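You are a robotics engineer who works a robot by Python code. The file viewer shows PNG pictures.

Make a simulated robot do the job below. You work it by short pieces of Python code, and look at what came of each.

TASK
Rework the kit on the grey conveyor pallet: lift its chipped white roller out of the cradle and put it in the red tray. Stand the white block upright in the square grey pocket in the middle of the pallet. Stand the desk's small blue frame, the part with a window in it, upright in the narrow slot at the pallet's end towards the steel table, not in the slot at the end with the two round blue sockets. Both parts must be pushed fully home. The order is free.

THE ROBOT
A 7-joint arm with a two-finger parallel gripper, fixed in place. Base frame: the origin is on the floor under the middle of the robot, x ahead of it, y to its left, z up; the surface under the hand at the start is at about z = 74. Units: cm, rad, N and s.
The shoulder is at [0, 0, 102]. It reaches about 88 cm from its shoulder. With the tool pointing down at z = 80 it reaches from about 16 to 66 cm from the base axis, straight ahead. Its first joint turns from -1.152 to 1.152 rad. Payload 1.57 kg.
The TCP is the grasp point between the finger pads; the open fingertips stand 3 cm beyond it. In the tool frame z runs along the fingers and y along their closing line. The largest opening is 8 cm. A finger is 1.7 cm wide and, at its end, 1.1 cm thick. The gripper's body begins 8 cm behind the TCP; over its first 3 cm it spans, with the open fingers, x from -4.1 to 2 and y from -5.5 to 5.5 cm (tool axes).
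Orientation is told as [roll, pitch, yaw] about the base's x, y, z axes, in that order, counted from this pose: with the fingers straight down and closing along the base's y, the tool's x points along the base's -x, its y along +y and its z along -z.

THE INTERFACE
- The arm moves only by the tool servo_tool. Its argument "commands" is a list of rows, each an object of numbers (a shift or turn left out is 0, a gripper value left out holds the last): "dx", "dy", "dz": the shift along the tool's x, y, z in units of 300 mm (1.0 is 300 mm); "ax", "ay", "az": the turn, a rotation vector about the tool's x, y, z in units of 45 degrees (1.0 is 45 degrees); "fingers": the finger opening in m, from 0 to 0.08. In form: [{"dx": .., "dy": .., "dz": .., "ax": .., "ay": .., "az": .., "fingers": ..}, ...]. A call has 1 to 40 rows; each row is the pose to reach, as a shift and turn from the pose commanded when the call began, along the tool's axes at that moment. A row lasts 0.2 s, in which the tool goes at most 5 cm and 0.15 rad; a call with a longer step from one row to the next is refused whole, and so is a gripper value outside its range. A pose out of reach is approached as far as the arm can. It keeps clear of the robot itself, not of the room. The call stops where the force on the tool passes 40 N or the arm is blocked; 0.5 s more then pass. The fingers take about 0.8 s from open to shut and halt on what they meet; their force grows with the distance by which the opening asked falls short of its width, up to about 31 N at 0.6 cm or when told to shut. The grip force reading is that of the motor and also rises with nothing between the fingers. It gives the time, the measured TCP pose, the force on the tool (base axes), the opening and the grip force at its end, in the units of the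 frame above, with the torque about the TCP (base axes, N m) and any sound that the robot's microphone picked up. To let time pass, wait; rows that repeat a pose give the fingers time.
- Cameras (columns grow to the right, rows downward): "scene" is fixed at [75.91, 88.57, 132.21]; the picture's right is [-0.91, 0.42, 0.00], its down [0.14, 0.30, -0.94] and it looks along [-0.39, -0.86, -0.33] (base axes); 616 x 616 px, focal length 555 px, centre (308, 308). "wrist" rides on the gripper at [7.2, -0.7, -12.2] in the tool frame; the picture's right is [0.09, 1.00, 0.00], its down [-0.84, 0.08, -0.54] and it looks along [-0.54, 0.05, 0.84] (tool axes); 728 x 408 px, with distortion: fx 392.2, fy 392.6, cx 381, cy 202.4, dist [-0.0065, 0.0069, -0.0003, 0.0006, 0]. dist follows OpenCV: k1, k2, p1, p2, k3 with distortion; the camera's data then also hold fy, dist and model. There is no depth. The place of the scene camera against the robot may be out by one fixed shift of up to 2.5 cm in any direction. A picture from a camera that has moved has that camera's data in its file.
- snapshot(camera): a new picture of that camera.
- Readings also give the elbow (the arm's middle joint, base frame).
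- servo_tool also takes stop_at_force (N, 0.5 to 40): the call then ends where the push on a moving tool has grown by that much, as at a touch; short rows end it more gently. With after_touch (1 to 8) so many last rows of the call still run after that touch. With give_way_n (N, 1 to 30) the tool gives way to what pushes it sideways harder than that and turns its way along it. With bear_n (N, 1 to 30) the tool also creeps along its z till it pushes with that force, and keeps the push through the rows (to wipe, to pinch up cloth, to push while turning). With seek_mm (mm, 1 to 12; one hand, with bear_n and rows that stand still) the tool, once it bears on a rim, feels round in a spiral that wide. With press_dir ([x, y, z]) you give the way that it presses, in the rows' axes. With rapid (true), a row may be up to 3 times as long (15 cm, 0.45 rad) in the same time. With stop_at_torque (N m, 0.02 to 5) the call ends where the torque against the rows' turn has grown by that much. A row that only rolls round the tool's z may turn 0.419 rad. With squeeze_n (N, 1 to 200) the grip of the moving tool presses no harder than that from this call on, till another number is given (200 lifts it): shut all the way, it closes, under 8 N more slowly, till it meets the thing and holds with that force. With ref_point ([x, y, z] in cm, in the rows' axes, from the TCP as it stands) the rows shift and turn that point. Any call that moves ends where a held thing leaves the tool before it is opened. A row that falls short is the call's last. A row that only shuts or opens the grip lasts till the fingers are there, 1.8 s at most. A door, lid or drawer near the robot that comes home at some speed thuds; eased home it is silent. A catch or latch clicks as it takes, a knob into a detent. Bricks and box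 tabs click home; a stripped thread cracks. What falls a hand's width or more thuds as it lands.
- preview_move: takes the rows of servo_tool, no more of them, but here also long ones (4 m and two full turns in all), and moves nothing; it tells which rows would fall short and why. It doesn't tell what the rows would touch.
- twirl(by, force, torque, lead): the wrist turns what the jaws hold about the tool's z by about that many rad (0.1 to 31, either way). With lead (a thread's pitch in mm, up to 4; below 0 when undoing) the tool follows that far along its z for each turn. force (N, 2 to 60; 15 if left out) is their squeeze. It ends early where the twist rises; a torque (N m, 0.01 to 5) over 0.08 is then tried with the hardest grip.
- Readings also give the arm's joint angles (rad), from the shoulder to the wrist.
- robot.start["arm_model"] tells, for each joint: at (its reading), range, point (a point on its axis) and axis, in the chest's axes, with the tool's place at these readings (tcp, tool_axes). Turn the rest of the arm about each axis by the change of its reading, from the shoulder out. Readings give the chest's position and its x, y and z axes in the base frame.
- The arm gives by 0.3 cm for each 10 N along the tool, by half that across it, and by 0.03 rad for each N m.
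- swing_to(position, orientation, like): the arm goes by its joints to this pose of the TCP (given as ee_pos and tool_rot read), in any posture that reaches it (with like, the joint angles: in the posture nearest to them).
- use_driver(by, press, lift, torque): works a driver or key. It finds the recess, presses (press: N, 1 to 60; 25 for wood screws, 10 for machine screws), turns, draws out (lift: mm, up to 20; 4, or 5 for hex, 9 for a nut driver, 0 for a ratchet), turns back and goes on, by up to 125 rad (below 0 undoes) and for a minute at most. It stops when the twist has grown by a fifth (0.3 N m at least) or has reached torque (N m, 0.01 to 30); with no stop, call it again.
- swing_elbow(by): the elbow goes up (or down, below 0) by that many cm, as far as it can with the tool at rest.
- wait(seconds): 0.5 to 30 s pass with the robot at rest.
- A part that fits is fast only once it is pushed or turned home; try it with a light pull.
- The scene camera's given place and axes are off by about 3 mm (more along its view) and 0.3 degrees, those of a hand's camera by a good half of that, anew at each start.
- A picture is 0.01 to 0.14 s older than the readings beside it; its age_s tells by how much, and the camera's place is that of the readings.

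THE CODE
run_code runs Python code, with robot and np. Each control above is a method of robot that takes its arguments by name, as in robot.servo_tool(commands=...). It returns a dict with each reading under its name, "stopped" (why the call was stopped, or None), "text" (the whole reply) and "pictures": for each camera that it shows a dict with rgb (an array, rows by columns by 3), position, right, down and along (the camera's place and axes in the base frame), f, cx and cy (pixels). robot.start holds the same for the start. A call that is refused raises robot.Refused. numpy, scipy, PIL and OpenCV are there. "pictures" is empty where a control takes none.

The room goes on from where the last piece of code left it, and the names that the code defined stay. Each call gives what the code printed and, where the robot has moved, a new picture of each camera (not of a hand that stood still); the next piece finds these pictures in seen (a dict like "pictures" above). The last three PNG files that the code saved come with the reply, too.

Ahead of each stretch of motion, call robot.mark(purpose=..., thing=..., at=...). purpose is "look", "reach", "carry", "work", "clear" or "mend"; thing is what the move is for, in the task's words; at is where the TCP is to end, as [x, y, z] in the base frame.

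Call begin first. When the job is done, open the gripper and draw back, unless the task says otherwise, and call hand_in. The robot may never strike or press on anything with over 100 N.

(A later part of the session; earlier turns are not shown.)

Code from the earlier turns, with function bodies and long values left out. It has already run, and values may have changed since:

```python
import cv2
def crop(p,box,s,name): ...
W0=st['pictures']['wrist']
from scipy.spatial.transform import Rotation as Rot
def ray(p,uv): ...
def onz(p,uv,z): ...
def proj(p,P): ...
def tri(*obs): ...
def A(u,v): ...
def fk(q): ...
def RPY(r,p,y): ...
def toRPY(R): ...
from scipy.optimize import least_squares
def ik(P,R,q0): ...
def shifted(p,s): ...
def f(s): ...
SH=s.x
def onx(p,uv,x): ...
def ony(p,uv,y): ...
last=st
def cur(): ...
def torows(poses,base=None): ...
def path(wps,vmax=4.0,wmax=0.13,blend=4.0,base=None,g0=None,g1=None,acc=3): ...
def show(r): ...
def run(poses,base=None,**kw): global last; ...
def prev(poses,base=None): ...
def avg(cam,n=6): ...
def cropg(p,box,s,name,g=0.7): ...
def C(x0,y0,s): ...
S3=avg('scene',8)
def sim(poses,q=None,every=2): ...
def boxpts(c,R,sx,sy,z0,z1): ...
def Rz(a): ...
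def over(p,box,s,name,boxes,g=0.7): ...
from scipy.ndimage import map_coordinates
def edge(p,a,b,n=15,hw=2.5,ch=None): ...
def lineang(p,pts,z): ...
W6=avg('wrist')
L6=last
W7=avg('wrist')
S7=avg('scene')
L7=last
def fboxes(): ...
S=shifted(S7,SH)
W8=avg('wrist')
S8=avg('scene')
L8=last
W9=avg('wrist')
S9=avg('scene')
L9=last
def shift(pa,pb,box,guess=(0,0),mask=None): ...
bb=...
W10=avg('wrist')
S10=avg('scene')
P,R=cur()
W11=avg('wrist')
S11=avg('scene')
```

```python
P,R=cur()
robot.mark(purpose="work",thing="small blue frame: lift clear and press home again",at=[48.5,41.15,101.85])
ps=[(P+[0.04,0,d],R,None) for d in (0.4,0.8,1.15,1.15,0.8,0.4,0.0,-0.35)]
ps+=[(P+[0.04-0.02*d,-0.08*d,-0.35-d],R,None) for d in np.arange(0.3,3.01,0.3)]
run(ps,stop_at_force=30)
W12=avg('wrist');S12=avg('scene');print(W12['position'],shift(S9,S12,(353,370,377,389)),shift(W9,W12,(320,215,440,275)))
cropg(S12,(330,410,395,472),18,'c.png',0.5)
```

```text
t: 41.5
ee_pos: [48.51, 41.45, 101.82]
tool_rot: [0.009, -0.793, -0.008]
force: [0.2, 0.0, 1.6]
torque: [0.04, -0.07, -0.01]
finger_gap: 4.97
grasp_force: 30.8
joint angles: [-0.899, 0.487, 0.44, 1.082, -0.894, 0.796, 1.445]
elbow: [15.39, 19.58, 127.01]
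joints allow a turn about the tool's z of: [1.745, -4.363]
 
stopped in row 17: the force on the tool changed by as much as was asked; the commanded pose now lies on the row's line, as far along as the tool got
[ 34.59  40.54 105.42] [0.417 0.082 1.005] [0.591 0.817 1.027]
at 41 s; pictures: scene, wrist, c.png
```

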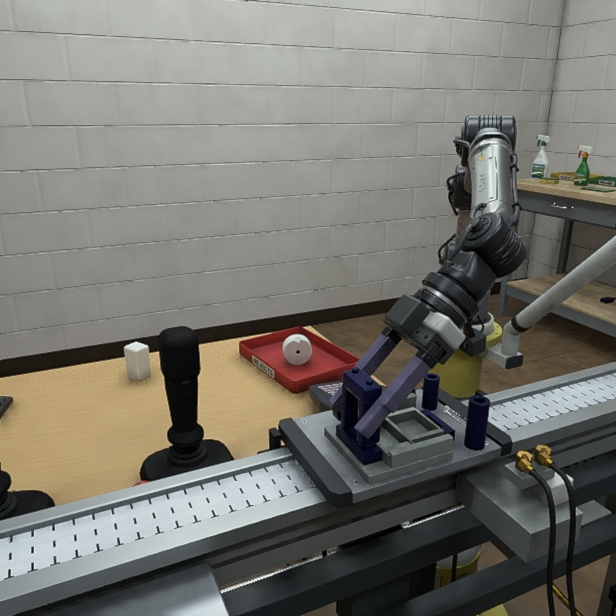

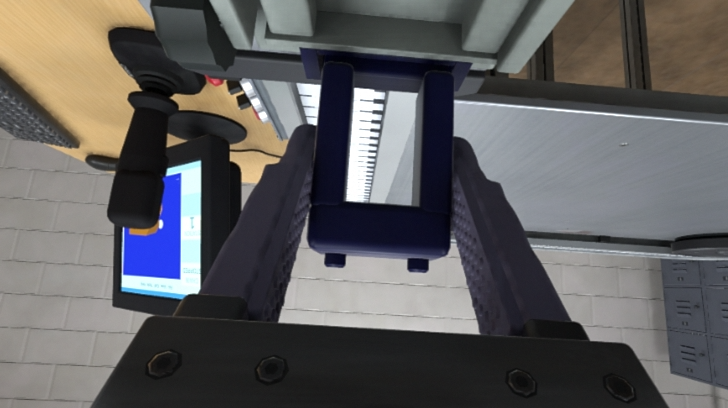

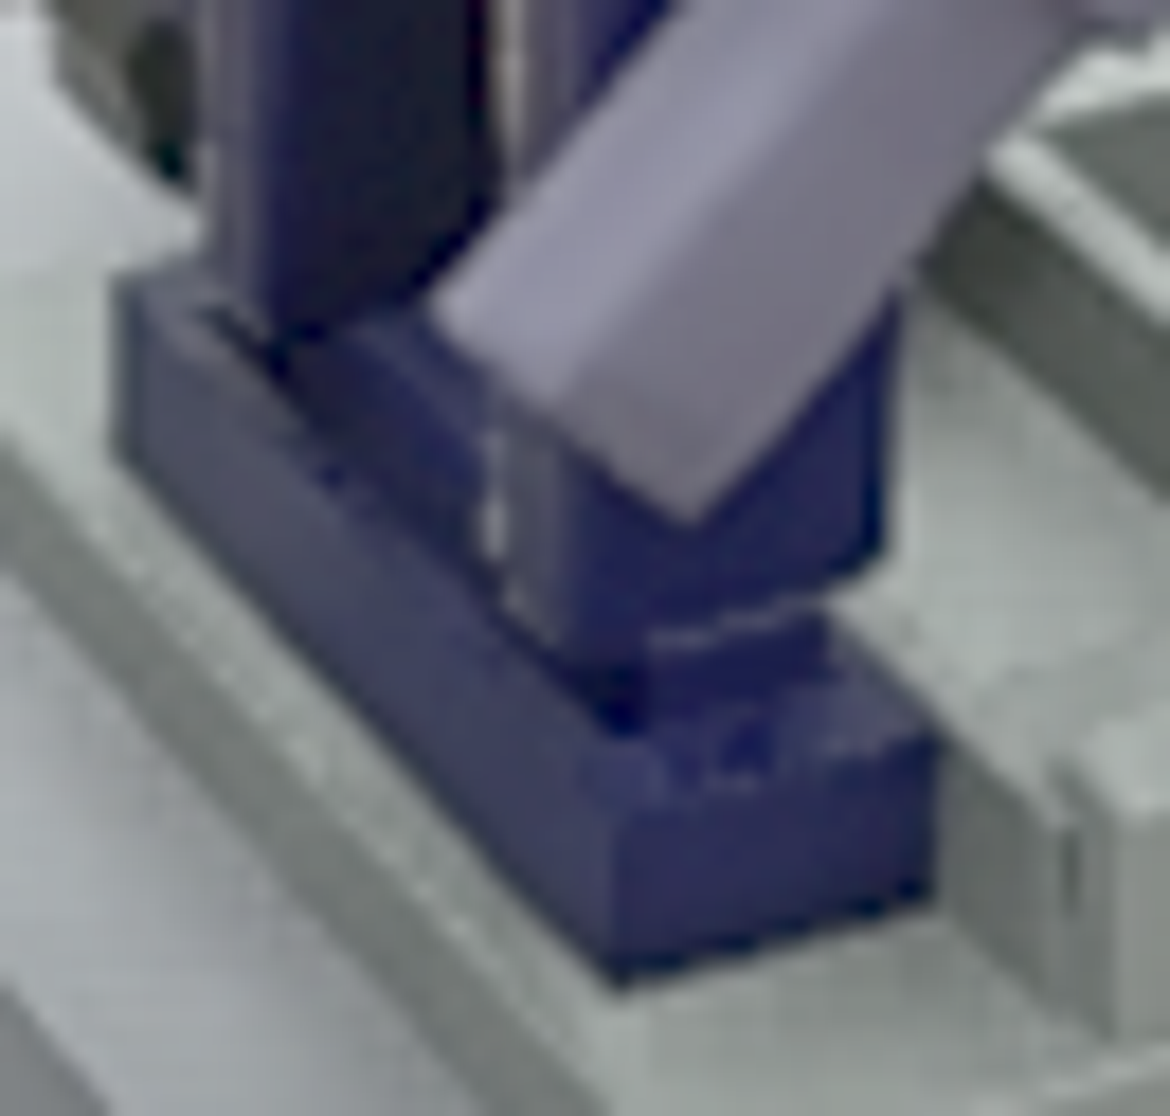

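```python
def camR(p): return np.stack([p['right'],p['down'],p['along']],1)
fc=camR(W7).T@(np.array([48.97,41.27,97.7])-W7['position'])
for n,p in [(6,W6),(7,W7),(8,W8),(9,W9),(10,W10),(11,W11),(12,W12)]:
    print(n,p['position']+camR(p)@fc,Rot.from_matrix(camR(p)@camR(W6).T).as_matrix()[:,2], 'shoulder',shift(W8,p,(428,69,452,80))[:2],'peg',shift(W8,p,(402,250,436,276))[:2])
cropg(W11,(300,20,485,100),7,'a.png',0.5)
cropg(W12,(300,20,485,100),7,'b.png',0.5)
```

```text
6 [ 77.988 -21.467  73.995] [-0. -0.  1.] shoulder [-1.    -0.108] peg [-0.     0.146]
7 [48.971 41.27  97.701] [-0.004 -0.005  1.   ] shoulder [-0.669 -0.311] peg [-0.009  0.003]
8 [49.051 41.088 95.687] [-0.008 -0.002  1.   ] shoulder [ 0. -0.] peg [ 0. -0.]
9 [49.032 41.201 95.695] [-0.011 -0.003  1.   ] shoulder [-0.143 -0.   ] peg [-0.002  0.001]
10 [49.197 41.297 95.669] [-0.019 -0.01   1.   ] shoulder [-0.646 -0.357] peg [0.444 0.261]
11 [49.039 41.155 95.937] [-0.005 -0.005  1.   ] shoulder [-1.347 -0.694] peg [0.429 0.261]
12 [48.935 41.215 95.63 ] [-0.011 -0.01   1.   ] shoulder [-1.108 -0.691] peg [0.579 0.423]
at 41 s; pictures: a.png, b.png
```

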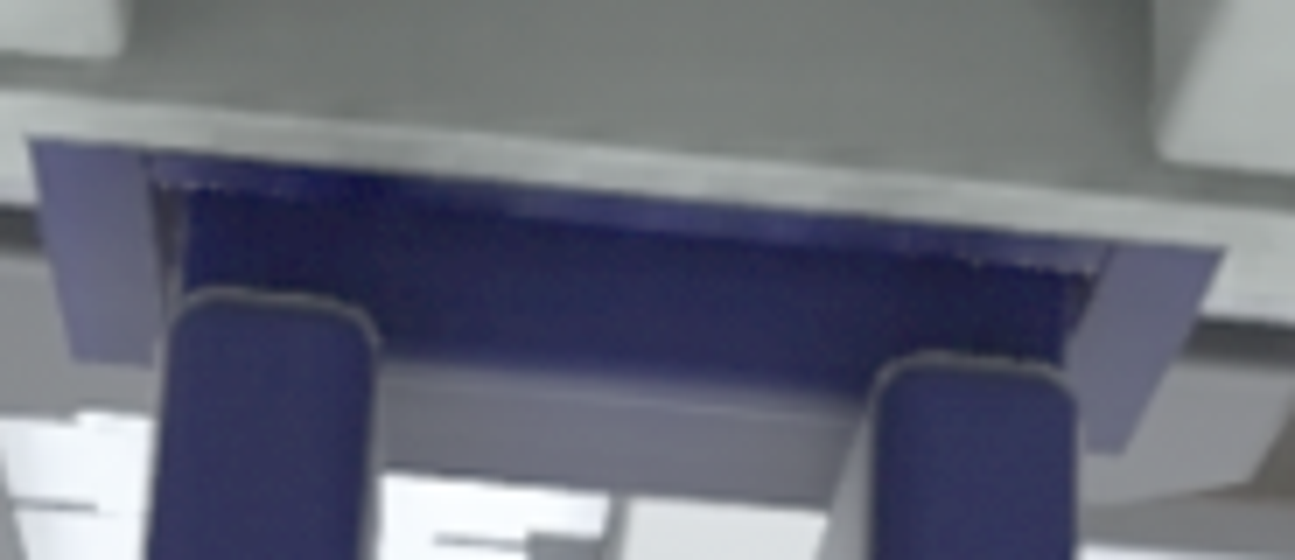

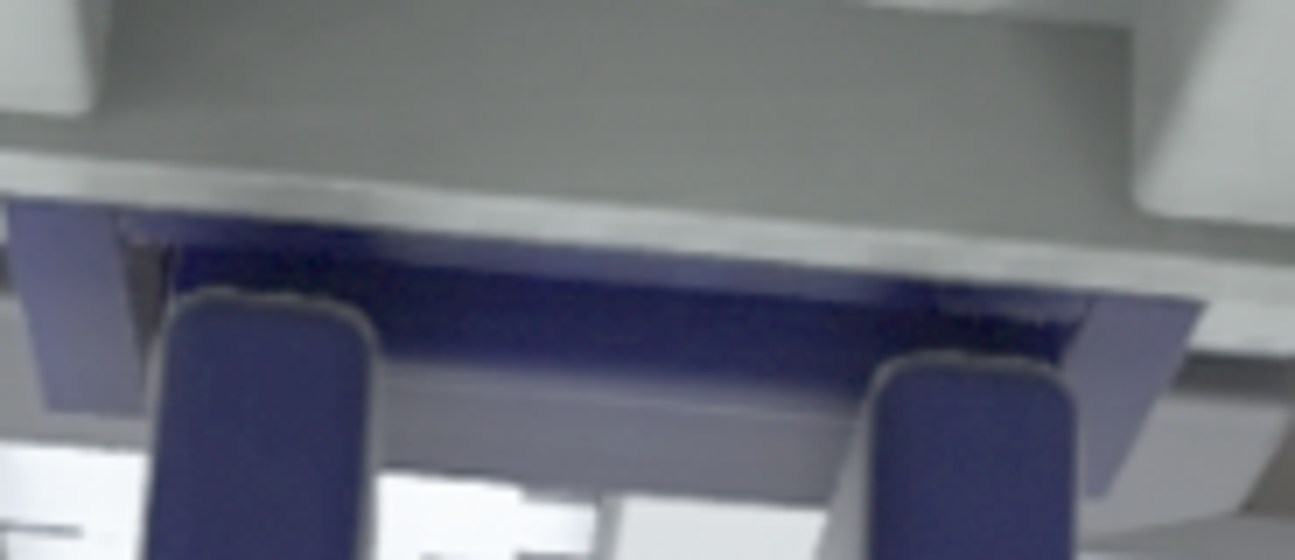

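```python
S=shifted(S3,SH);s=C(112,332,14)
obs=np.array([s(*x) for x in [(212,628),(380,690),(552,615),(160,212),(330,280),(518,200),(342,128)]])
def f(x):
    B=boxpts(np.array([x[0],x[1],74]),Rz(x[2]),x[3],x[4],0,x[5])
    return (proj(S,B[[1,2,3,5,6,7,4]])-obs).ravel()
r=least_squares(f,[63.5,-33.6,0.52,3.8,4.4,7.2]);print(r.x,r.fun.std(),np.sqrt(np.diag(np.linalg.inv(r.jac.T@r.jac)))*0.3)
x=r.x;over(S,(112,332,162,390),14,'a.png',[boxpts(np.array([x[0],x[1],74]),Rz(x[2]),x[3],x[4],0,x[5])],1.2)
print(proj(W0,[[x[0],x[1],74],[x[0],x[1],81]]))
Bk=np.array([x[0],x[1],74.])
for t in (25,30,35,40):
    Rb=RPY(0,-np.radians(t),x[2]-np.pi/2);G=Bk+[0,0,5.3]-0.8*Rb[:,2]
    q,e=ik(G,Rb,[0.4,1.2,0.2,0.6,-0.4,0.8,0.7]);wr=G-22.1*Rb[:,2]-[0,0,102]
    Rp=RPY(0,-np.radians(t),np.pi/2);q2,e2=ik(np.array([41.6,41.2,101.5]),Rp,[-0.6,0.5,0.4,1.0,0.4,1,-1])
    print(t,q.round(2),round(e,2),np.linalg.norm(wr).round(1),q2.round(2),round(e2,2))
```

```text
[ 63.604 -33.018   0.52    3.592   4.279   7.374] 0.3085042946800521 [0.027 0.093 0.016 0.065 0.096 0.053]
[[216.939 184.552]
 [202.638 205.104]]
25 [ 0.4   1.21  0.19  0.58 -0.35  0.84  0.85] 0.0 63.8 [-0.65  0.45  0.42  1.04  0.41  1.   -1.1 ] 0.0
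30 [ 0.38  1.12  0.29  0.65 -0.49  0.72  0.98] 0.0 62.4 [-0.63  0.41  0.47  1.07  0.53  0.94 -1.2 ] 0.0
35 [ 0.36  1.04  0.42  0.65 -0.65  0.64  1.14] 0.0 61.2 [-0.6   0.36  0.53  1.1   0.65  0.89 -1.32] 0.0
40 [ 0.35  0.97  0.6   0.57 -0.82  0.61  1.3 ] 0.0 60.0 [-0.58  0.32  0.59  1.11  0.79  0.86 -1.45] 0.0
at 41 s; pictures: a.png
```

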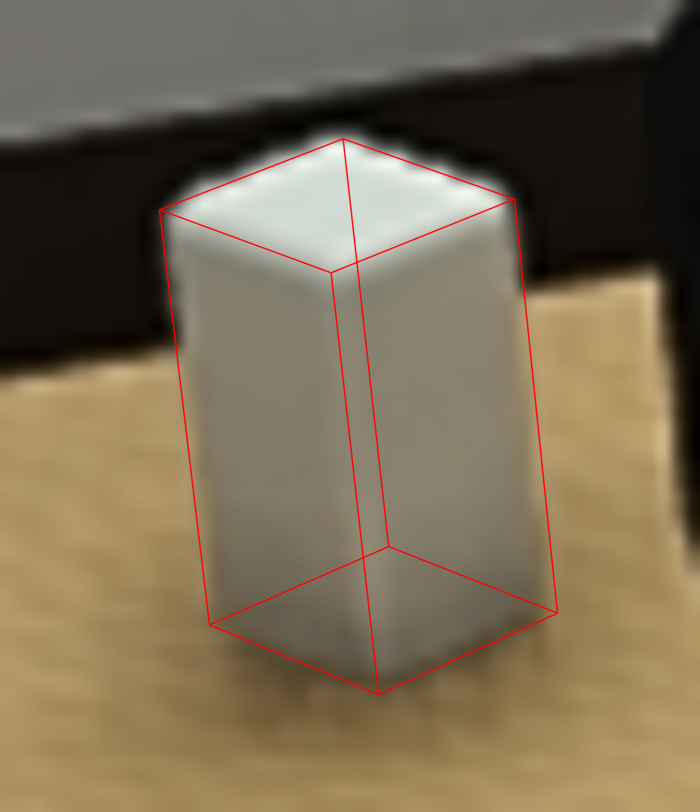

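```python
yb=x[2]-np.pi/2;tb=np.radians(26)
Rb=RPY(0,-tb,yb);Gb=Bk+[0,0,5.3]-0.8*Rb[:,2]
P,R=cur()
def mk(): 
    P,R=cur()
    return path([(P-13*R[:,2],R),([50,0,112],RPY(0,-0.52,-0.55)),([57.5,-23,102],RPY(0,-tb,yb+0.1)),(Gb-8.5*Rb[:,2],Rb)],blend=6,acc=4,g1=7.0)
pp=mk();sim(pp,every=3);t=robot.preview_move(commands=torows(pp))['text'];print(len(pp),t)
assert 'every row' in t
robot.mark(purpose="clear",thing="small blue frame",at=list(map(float,P)))
run([(P,R,7.0)])
robot.mark(purpose="reach",thing="white block",at=list(map(float,Gb)))
run(mk())
W13=avg('wrist');S13=avg('scene');L13=last
over(W13,(300,0,470,200),5,'a.png',[boxpts(Bk,Rz(x[2]),x[3],x[4],0,x[5])],1.0)
cropg(S13,(315,355,455,480),8,'c.png',0.55)
print(shift(S12,S13,(353,370,372,385)))
```

```text
[ 48.   41.4 102.4] [-0.91  0.48  0.44  1.09 -0.89  0.8   1.45] 0.0
[ 42.9  41.4 107.3] [-0.99  0.35  0.42  1.16 -0.86  0.9   1.44] 0.0
[ 40.9  35.  111.1] [-0.95  0.17  0.42  1.3  -0.79  0.96  1.42] 0.0
[ 43.9  23.6 111.4] [-0.72  0.05  0.43  1.43 -0.68  0.91  1.3 ] 0.0
[ 46.8  12.2 111.7] [-0.44  0.01  0.41  1.46 -0.55  0.89  1.11] 0.0
[ 49.8   0.9 111.5] [-0.16  0.08  0.37  1.4  -0.42  0.92  0.9 ] 0.0
[ 53.2  -9.7 107.8] [ 0.06  0.23  0.36  1.3  -0.38  0.88  0.84] 0.0
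[ 56.5 -19.9 103.2] [ 0.24  0.46  0.33  1.11 -0.36  0.9   0.83] 0.0
[ 59.6 -26.3  94.6] [ 0.32  0.72  0.31  0.93 -0.38  0.85  0.88] 0.0
[ 61.4 -29.2  88.4] [ 0.35  0.9   0.3   0.81 -0.39  0.82  0.92] 0.0
[ 61.6 -29.5  87.7] [ 0.36  0.92  0.29  0.79 -0.39  0.82  0.92] 0.0
29 every row is in reach
t: 42.2
ee_pos: [48.47, 41.35, 101.74]
tool_rot: [0.0, -0.785, -0.002]
force: [-0.4, 1.0, 0.5]
mean force: [0.13, -0.13, 0.4]
torque: [0.02, 0.0, -0.04]
finger_gap: 6.95
grasp_force: 0.0
joint angles: [-0.899, 0.496, 0.433, 1.079, -0.88, 0.803, 1.429]
elbow: [15.84, 20.08, 126.91]
joints allow a turn about the tool's z of: [1.745, -4.363]
 
t: 48.5
ee_pos: [61.49, -29.66, 87.86]
tool_rot: [0.001, -0.452, -1.055]
force: [0.1, -0.2, 0.0]
torque: [0.03, -0.01, -0.02]
finger_gap: 6.95
grasp_force: 0.0
joint angles: [0.358, 0.915, 0.304, 0.775, -0.389, 0.831, 0.913]
elbow: [31.13, -11.73, 116.98]
joints allow a turn about the tool's z of: [2.094, -3.84]
 
[0.044 0.042 0.961]
at 48 s; pictures: scene, wrist, a.png, c.png
```

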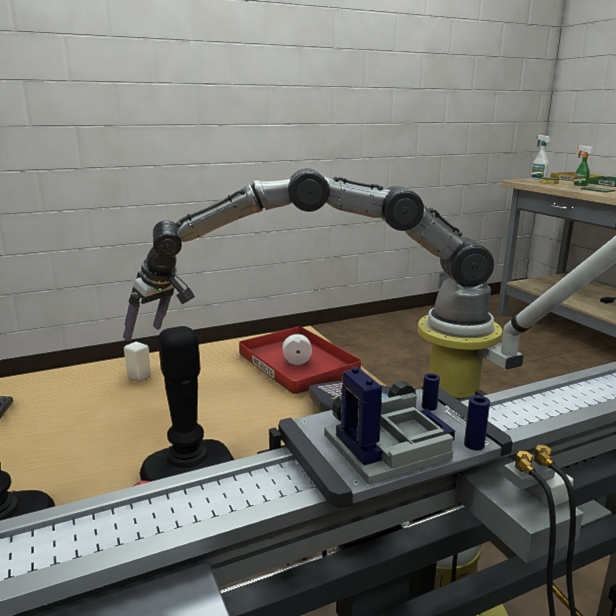

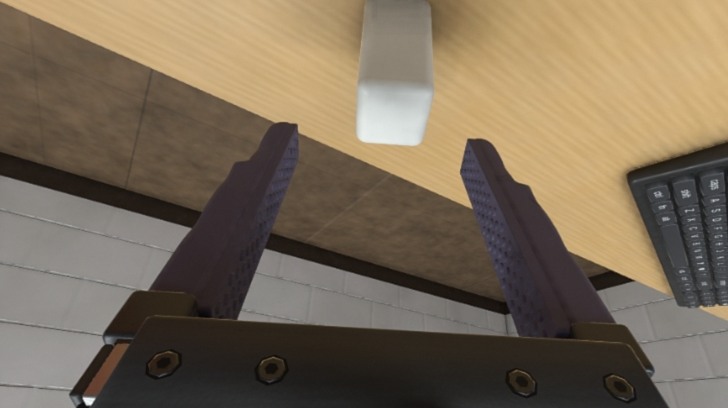

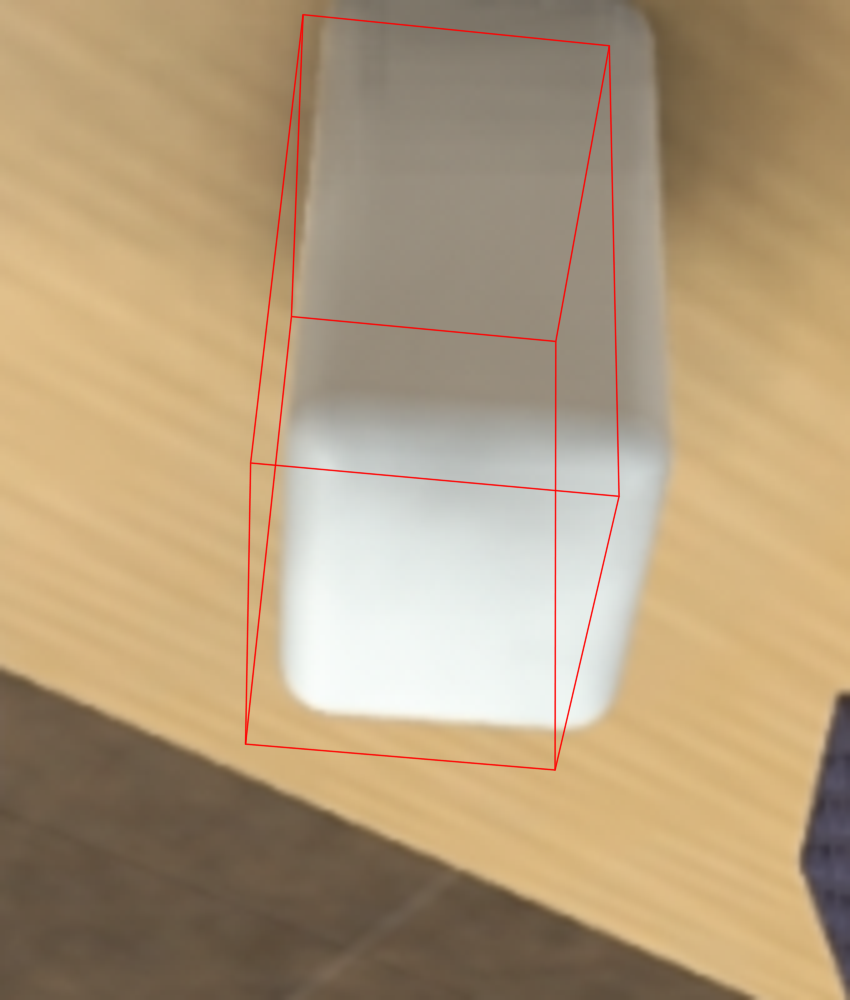

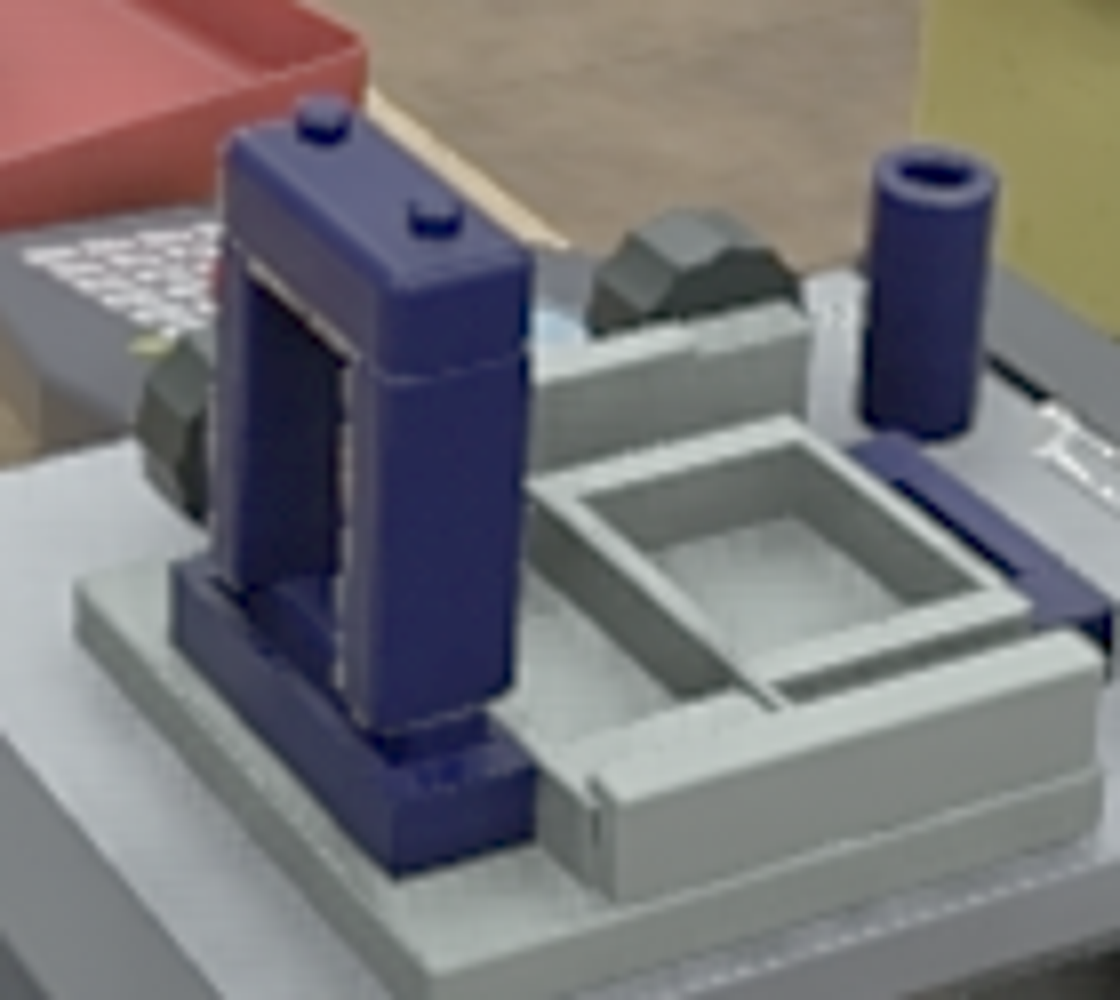

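```python
def sil(p,pts):
    return [ray(p,u) for u in pts],p['f']
def silres(so,c,Rm,sx,sy,h,r):
    rays,f_=so;O=np.array([o for o,d in rays]);D=np.array([d for o,d in rays])
    cc=c+Rm@np.array([0,0,h/2]);O=(O-cc)@Rm;D=D@Rm;t0=-(O*D).sum(1);hs=np.array([sx,sy,h])/2-r
    def sd(t):
        q=abs(O+D*t[:,None])-hs
        return np.linalg.norm(np.clip(q,0,None),axis=1)+np.minimum(q.max(1),0)-r
    a,b=t0-8,t0+8
    for _ in range(50):
        m1,m2=a+(b-a)/3,b-(b-a)/3;k=sd(m1)<sd(m2);b=np.where(k,m2,b);a=np.where(k,a,m1)
    return sd((a+b)/2)/t0*f_
w=C(300,0,5);s=C(112,332,14);ch=[-1,0,1]
ptsW=np.vstack([edge(W13,w(*a),w(*b),n,ch=ch) for a,b,n in [((321,40),(294,380),10),((287,470),(281,650),8),((335,712),(560,728),12),((615,685),(662,500),8),((668,410),(655,60),10),((287,690),(305,706),2),((592,724),(608,708),2),((634,4),(650,22),2)]])
Sb=shifted(S3,SH)
ptsS=np.vstack([edge(Sb,s(*a),s(*b),n,ch=c_,hw=2) for a,b,n,c_ in [((188,400),(212,590),4,ch),((245,640),(350,678),4,ch),((410,678),(520,630),4,ch),((543,570),(522,330),4,ch),((200,188),(310,140),4,None),((370,140),(480,182),4,None)]])
soW,soS=sil(W13,ptsW),sil(Sb,ptsS)
def f(x):
    c=np.array([x[0],x[1],74]);Sx=np.array([0.3,0,0])
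    return np.r_[silres(soW,c,Rz(x[2]),*x[3:7]),silres(soS,c+x[7]*Sb['right']+x[8]*Sb['down'],Rz(x[2]),*x[3:7]),x[7:9]*2]
r=least_squares(f,[63.8,-32.4,0.52,3.8,4.4,7.4,0.35,0,0],diff_step=None);print(r.x,r.fun.std(),np.sqrt(np.diag(np.linalg.inv(r.jac.T@r.jac)))*0.3)
xb=r.x;bb=[boxpts(np.array([xb[0],xb[1],74]),Rz(xb[2]),xb[3],xb[4],0,xb[5])]
over(W13,(300,0,470,200),5,'a.png',bb,1.0);over(Sb,(112,332,162,390),14,'b.png',bb,1.2)
```

```text
[ 63.528 -32.078   0.535   3.744   4.278   7.841   0.617  -0.218  -0.164] 0.1638215293173123 [0.017 0.025 0.003 0.009 0.04  0.04  0.027 0.03  0.023]
at 48 s; pictures: a.png, b.png
```

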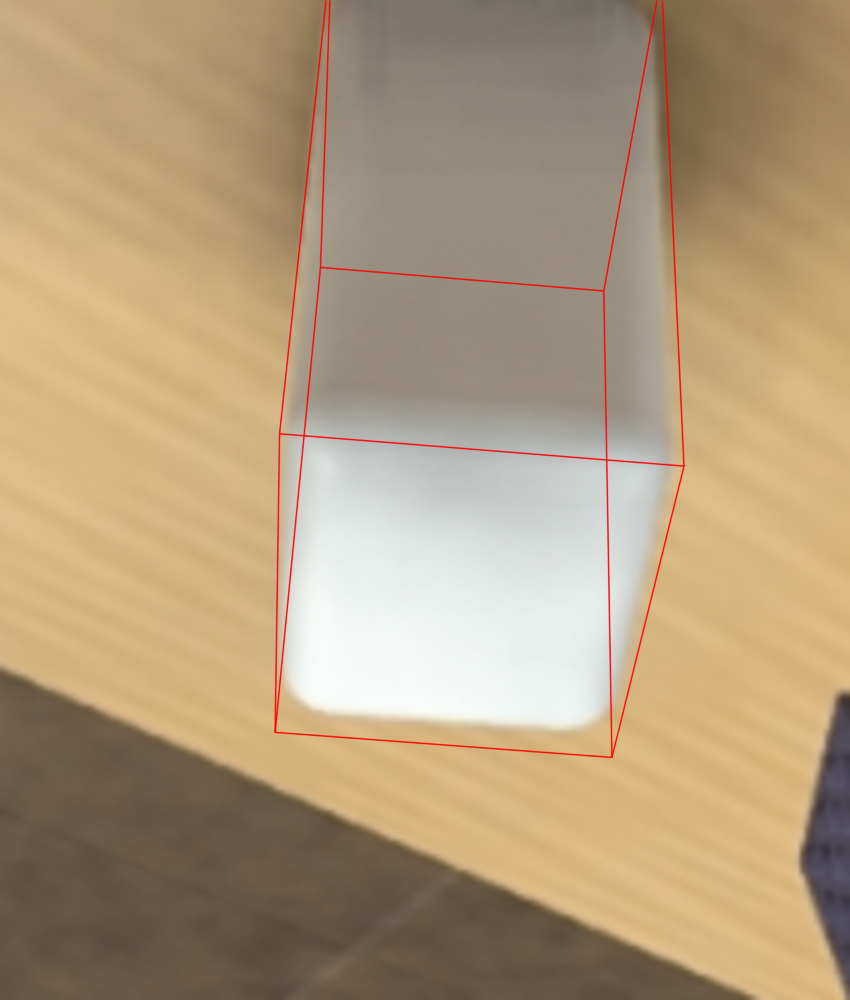

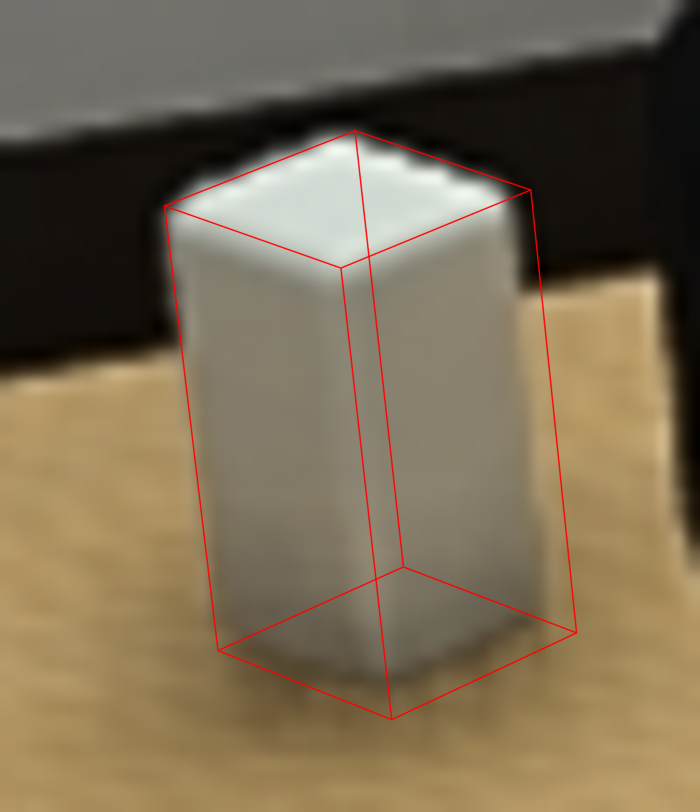

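```python
Bk=np.array([63.56,-32.14,74]);yb=0.535-np.pi/2
Rb=RPY(0,-tb,yb);Gb=Bk+[0,0,5.7]-0.8*Rb[:,2];print(Gb)
robot.mark(purpose="reach",thing="white block",at=list(map(float,Gb)))
run(path([(Gb,Rb)],vmax=1.8,g0=6.95,g1=5.3))
W14=avg('wrist',2);L14=last
P,R=cur()
run([(P,R,0.0)])
W15=avg('wrist');S15=avg('scene');L15=last
over(W14,(290,0,480,280),4,'a.png',bb,1.0);over(W15,(290,0,480,280),4,'b.png',bb,1.0)
```

```text
[ 63.381 -31.838  80.419]
t: 50.5
ee_pos: [63.61, -32.01, 80.41]
tool_rot: [-0.002, -0.451, -1.036]
force: [0.3, -0.1, 0.9]
torque: [0.03, 0.01, -0.02]
finger_gap: 5.44
grasp_force: 0.1
joint angles: [0.384, 1.161, 0.239, 0.6, -0.375, 0.812, 0.867]
elbow: [33.02, -13.25, 109.94]
joints allow a turn about the tool's z of: [2.094, -3.84]
 
t: 51.3
ee_pos: [63.62, -32.01, 80.44]
tool_rot: [-0.002, -0.451, -1.036]
force: [-0.3, -0.3, 0.2]
mean force: [0.09, 0.32, 0.02]
torque: [-0.03, -0.02, 0.02]
finger_gap: 3.77
grasp_force: 30.8
joint angles: [0.384, 1.161, 0.239, 0.6, -0.375, 0.812, 0.867]
elbow: [33.02, -13.25, 109.94]
joints allow a turn about the tool's z of: [2.094, -3.84]
at 51 s; pictures: scene, wrist, a.png, b.png
```

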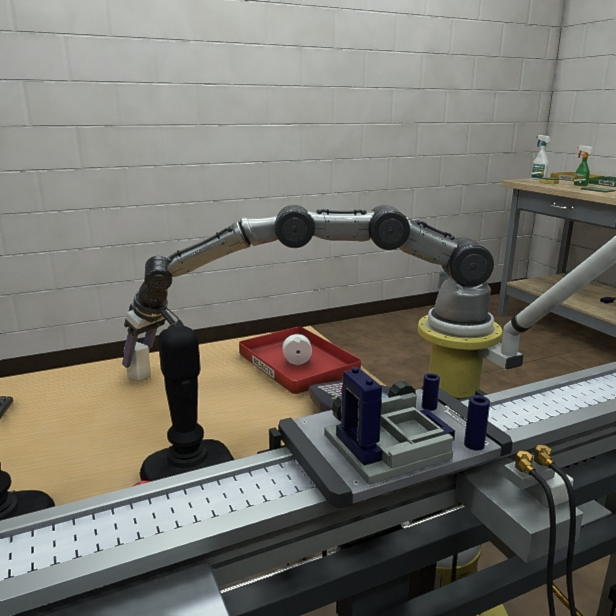

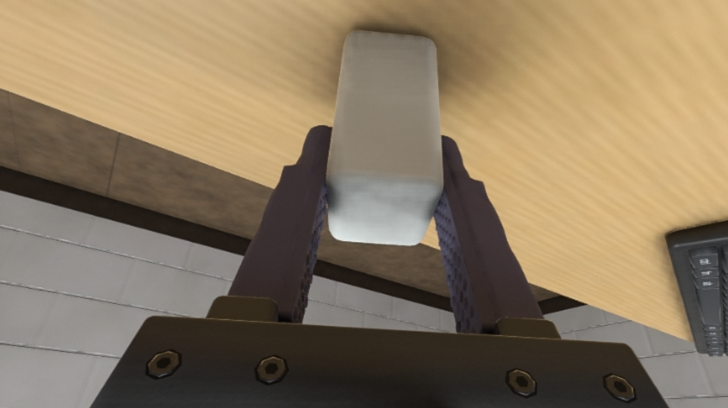

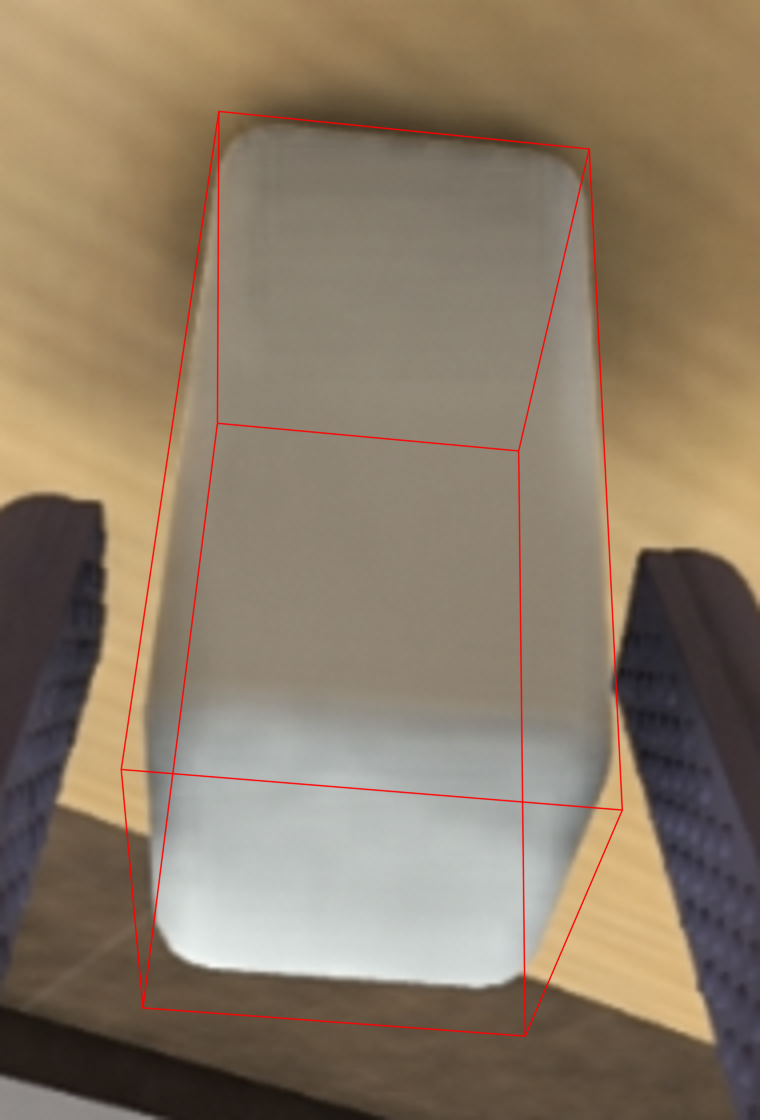

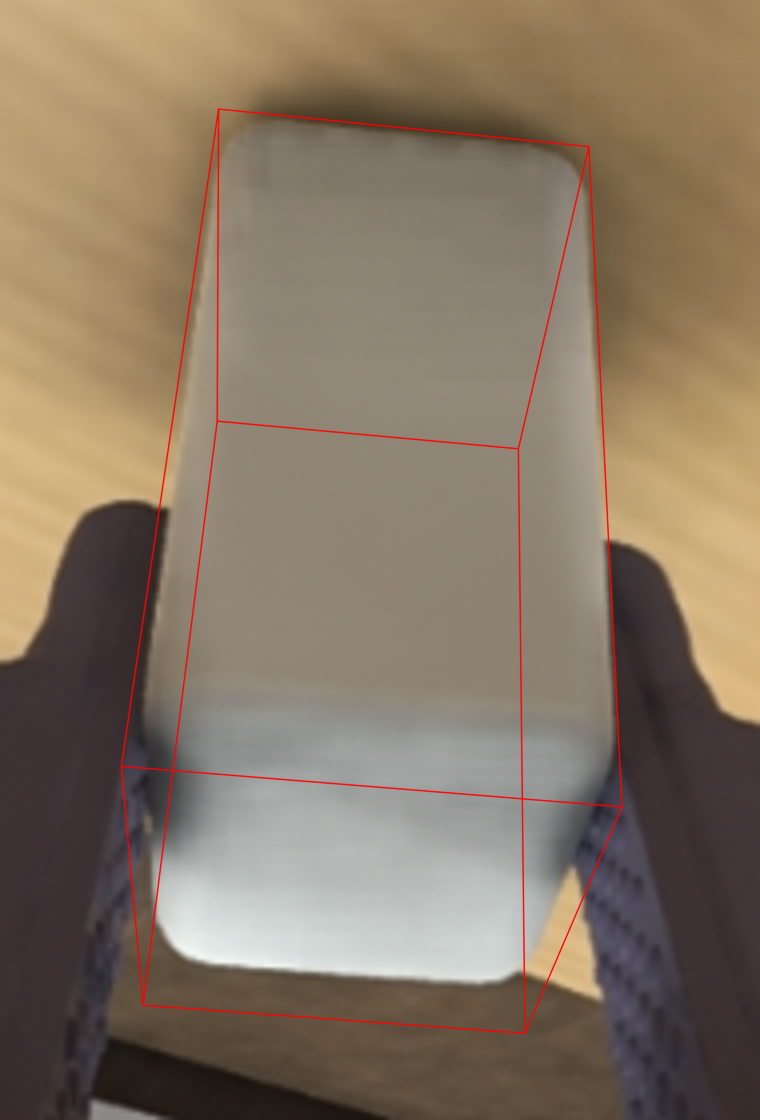

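```python
w=C(290,0,4)
pts14=np.vstack([edge(W14,w(*a),w(*b),n,ch=c_) for a,b,n,c_ in [((214,200),(150,680),10,ch),((146,730),(153,900),6,ch),((210,966),(480,987),10,None),((535,945),(600,795),6,ch),((612,720),(612,740),2,ch),((606,600),(585,230),8,ch),((285,125),(530,146),10,None),((162,936),(185,958),2,None),((232,142),(248,130),2,ch),((562,157),(577,178),2,ch)]])
so14=sil(W14,pts14)
def f(x):
    c=np.array([x[0],x[1],x[12]])
    return np.r_[silres(so14,c,Rz(x[2]),*x[3:7]),silres(soW,c+x[9:12],Rz(x[2]),*x[3:7]),0.5*silres(soS,c+x[7]*Sb['right']+x[8]*Sb['down'],Rz(x[2]),*x[3:7]),x[7:9]*1,x[9:12]*6,(x[3]-3.8)*30,(x[12]-74)*1]
r=least_squares(f,[63.5,-32.1,0.53,3.8,4.4,7.7,0.5,0,0,0,0,0,74]);print(r.x,r.fun.std())
xb=r.x
P,R=cur()
Bt=R.T@(np.array([xb[0],xb[1],xb[12]])-P);print(Bt);Bt[1]=0
Rp=RPY(0,-0.451,np.pi/2);BR=Rp.T
pocket=np.array([41.68,41.15,96.92])
Pp=pocket+[0,0,1.0]-Rp@Bt;print(Pp)
pp=path([(P+[-0.5,0.3,11],R),([52,-20,112],RPY(0,-0.451,-0.55)),([44.5,14,115],RPY(0,-0.451,0.7)),([Pp[0],Pp[1]-5,114],Rp),([Pp[0],Pp[1],110],Rp),(Pp,Rp)],blend=7,acc=4,wmax=0.14)
print(len(pp),robot.preview_move(commands=torows(pp))['text']);sim(pp,every=2)
```

```text
[ 63.614 -32.107   0.533   3.8     4.366   7.899   0.623  -0.161  -0.467
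   0.037  -0.153   0.083  73.638] 0.25400722850958735
[ 2.892 -0.042  6.157]
[ 41.68   41.07  104.722]
32 every row is in reach
[ 63.6 -32.   81.2] [ 0.38  1.15  0.23  0.6  -0.37  0.83  0.86] 0.0
[ 63.4 -31.9  85.1] [ 0.38  1.09  0.22  0.63 -0.35  0.87  0.84] 0.0
[ 62.4 -31.   91.8] [ 0.38  0.94  0.22  0.71 -0.33  0.92  0.78] 0.0
[ 59.5 -27.9  98.1] [ 0.37  0.69  0.28  0.92 -0.28  0.88  0.65] 0.0
[ 56.2 -24.4 104.3] [ 0.35  0.48  0.29  1.08 -0.21  0.88  0.48] 0.0
[ 53.  -20.4 109.8] [ 0.33  0.31  0.28  1.19 -0.13  0.92  0.3 ] 0.0
[ 50.8 -14.4 112.5] [ 0.26  0.18  0.29  1.3  -0.05  0.92  0.1 ] 0.0
[ 49.1  -7.  113.1] [ 0.16  0.08  0.31  1.4   0.05  0.91 -0.11] 0.0
[ 47.5   0.4 113.8] [ 0.04  0.02  0.32  1.45  0.13  0.92 -0.3 ] 0.0
[ 45.9   7.9 114.5] [-0.09 -0.    0.31  1.45  0.2   0.96 -0.46] 0.0
[ 44.5  15.2 114.8] [-0.23  0.03  0.3   1.42  0.26  1.01 -0.62] 0.0
[ 43.5  22.2 114.6] [-0.35  0.11  0.29  1.33  0.32  1.07 -0.78] 0.0
[ 42.6  29.1 114.3] [-0.46  0.23  0.26  1.21  0.36  1.16 -0.93] 0.0
[ 41.8  35.9 113.5] [-0.56  0.4   0.21  1.04  0.39  1.26 -1.05] 0.0
[ 41.7  40.8 109.3] [-0.64  0.48  0.23  1.    0.39  1.17 -1.04] 0.0
[ 41.7  41.1 105.5] [-0.65  0.48  0.28  1.06  0.41  1.07 -1.08] 0.0
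[ 41.7  41.1 104.7] [-0.65  0.48  0.3   1.07  0.41  1.05 -1.09] 0.0
at 51 s; pictures: scene, wrist
```

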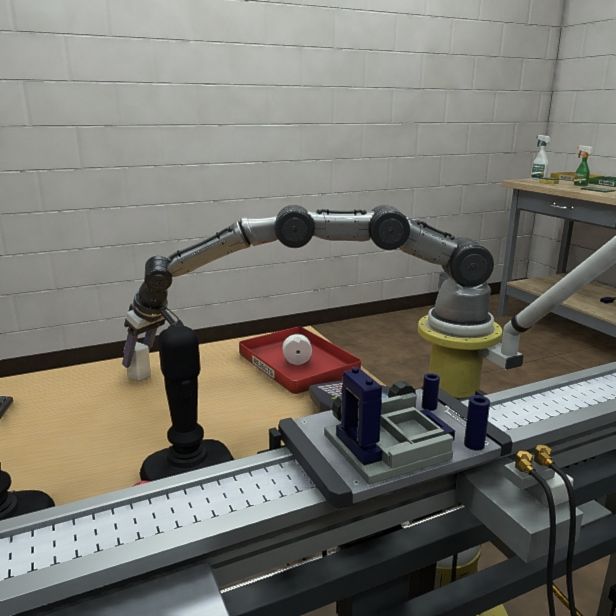

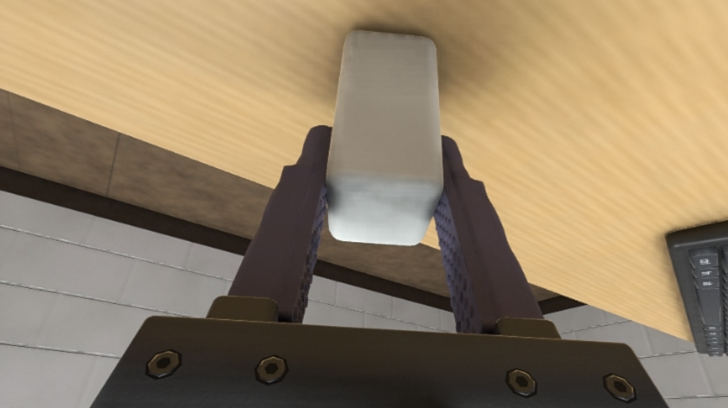

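```python
robot.mark(purpose="carry",thing="white block to the square grey pocket",at=list(map(float,Pp-[0,0,2.3])))
run(pp)
W16=avg('wrist');S16=avg('scene');L16=last
def bboxes():
    P,R=cur();c=P+R@Bt;print('foot',c,Rot.from_matrix(R@BR).as_euler('xyz'))
    return [boxpts(c,R@BR,3.8,4.4,0,7.9),boxpts(pocket,np.eye(3),4.1,4.7,0,0)[:4]]
over(W16,(290,0,490,140),6,'a.png',bboxes(),0.9)
over(shifted(S16,SH),(370,335,465,455),9,'b.png',bboxes(),0.8)
cropg(S16,(370,335,465,455),9,'c.png',0.9)
```

```text
t: 58.1
ee_pos: [41.18, 41.14, 104.37]
tool_rot: [-0.005, -0.447, 1.581]
force: [0.1, 1.0, -1.9]
torque: [-0.03, -0.01, 0.01]
finger_gap: 3.77
grasp_force: 31.3
joint angles: [-0.654, 0.461, 0.319, 1.075, 0.408, 1.04, -1.089]
elbow: [18.45, 14.28, 129.67]
joints allow a turn about the tool's z of: [4.014, -1.92]
 
foot [41.21  41.193 97.568] [-0.004 -0.005  0.008]
foot [41.21  41.193 97.568] [-0.004 -0.005  0.008]
at 58 s; pictures: scene, wrist, a.png, b.png, c.png
```

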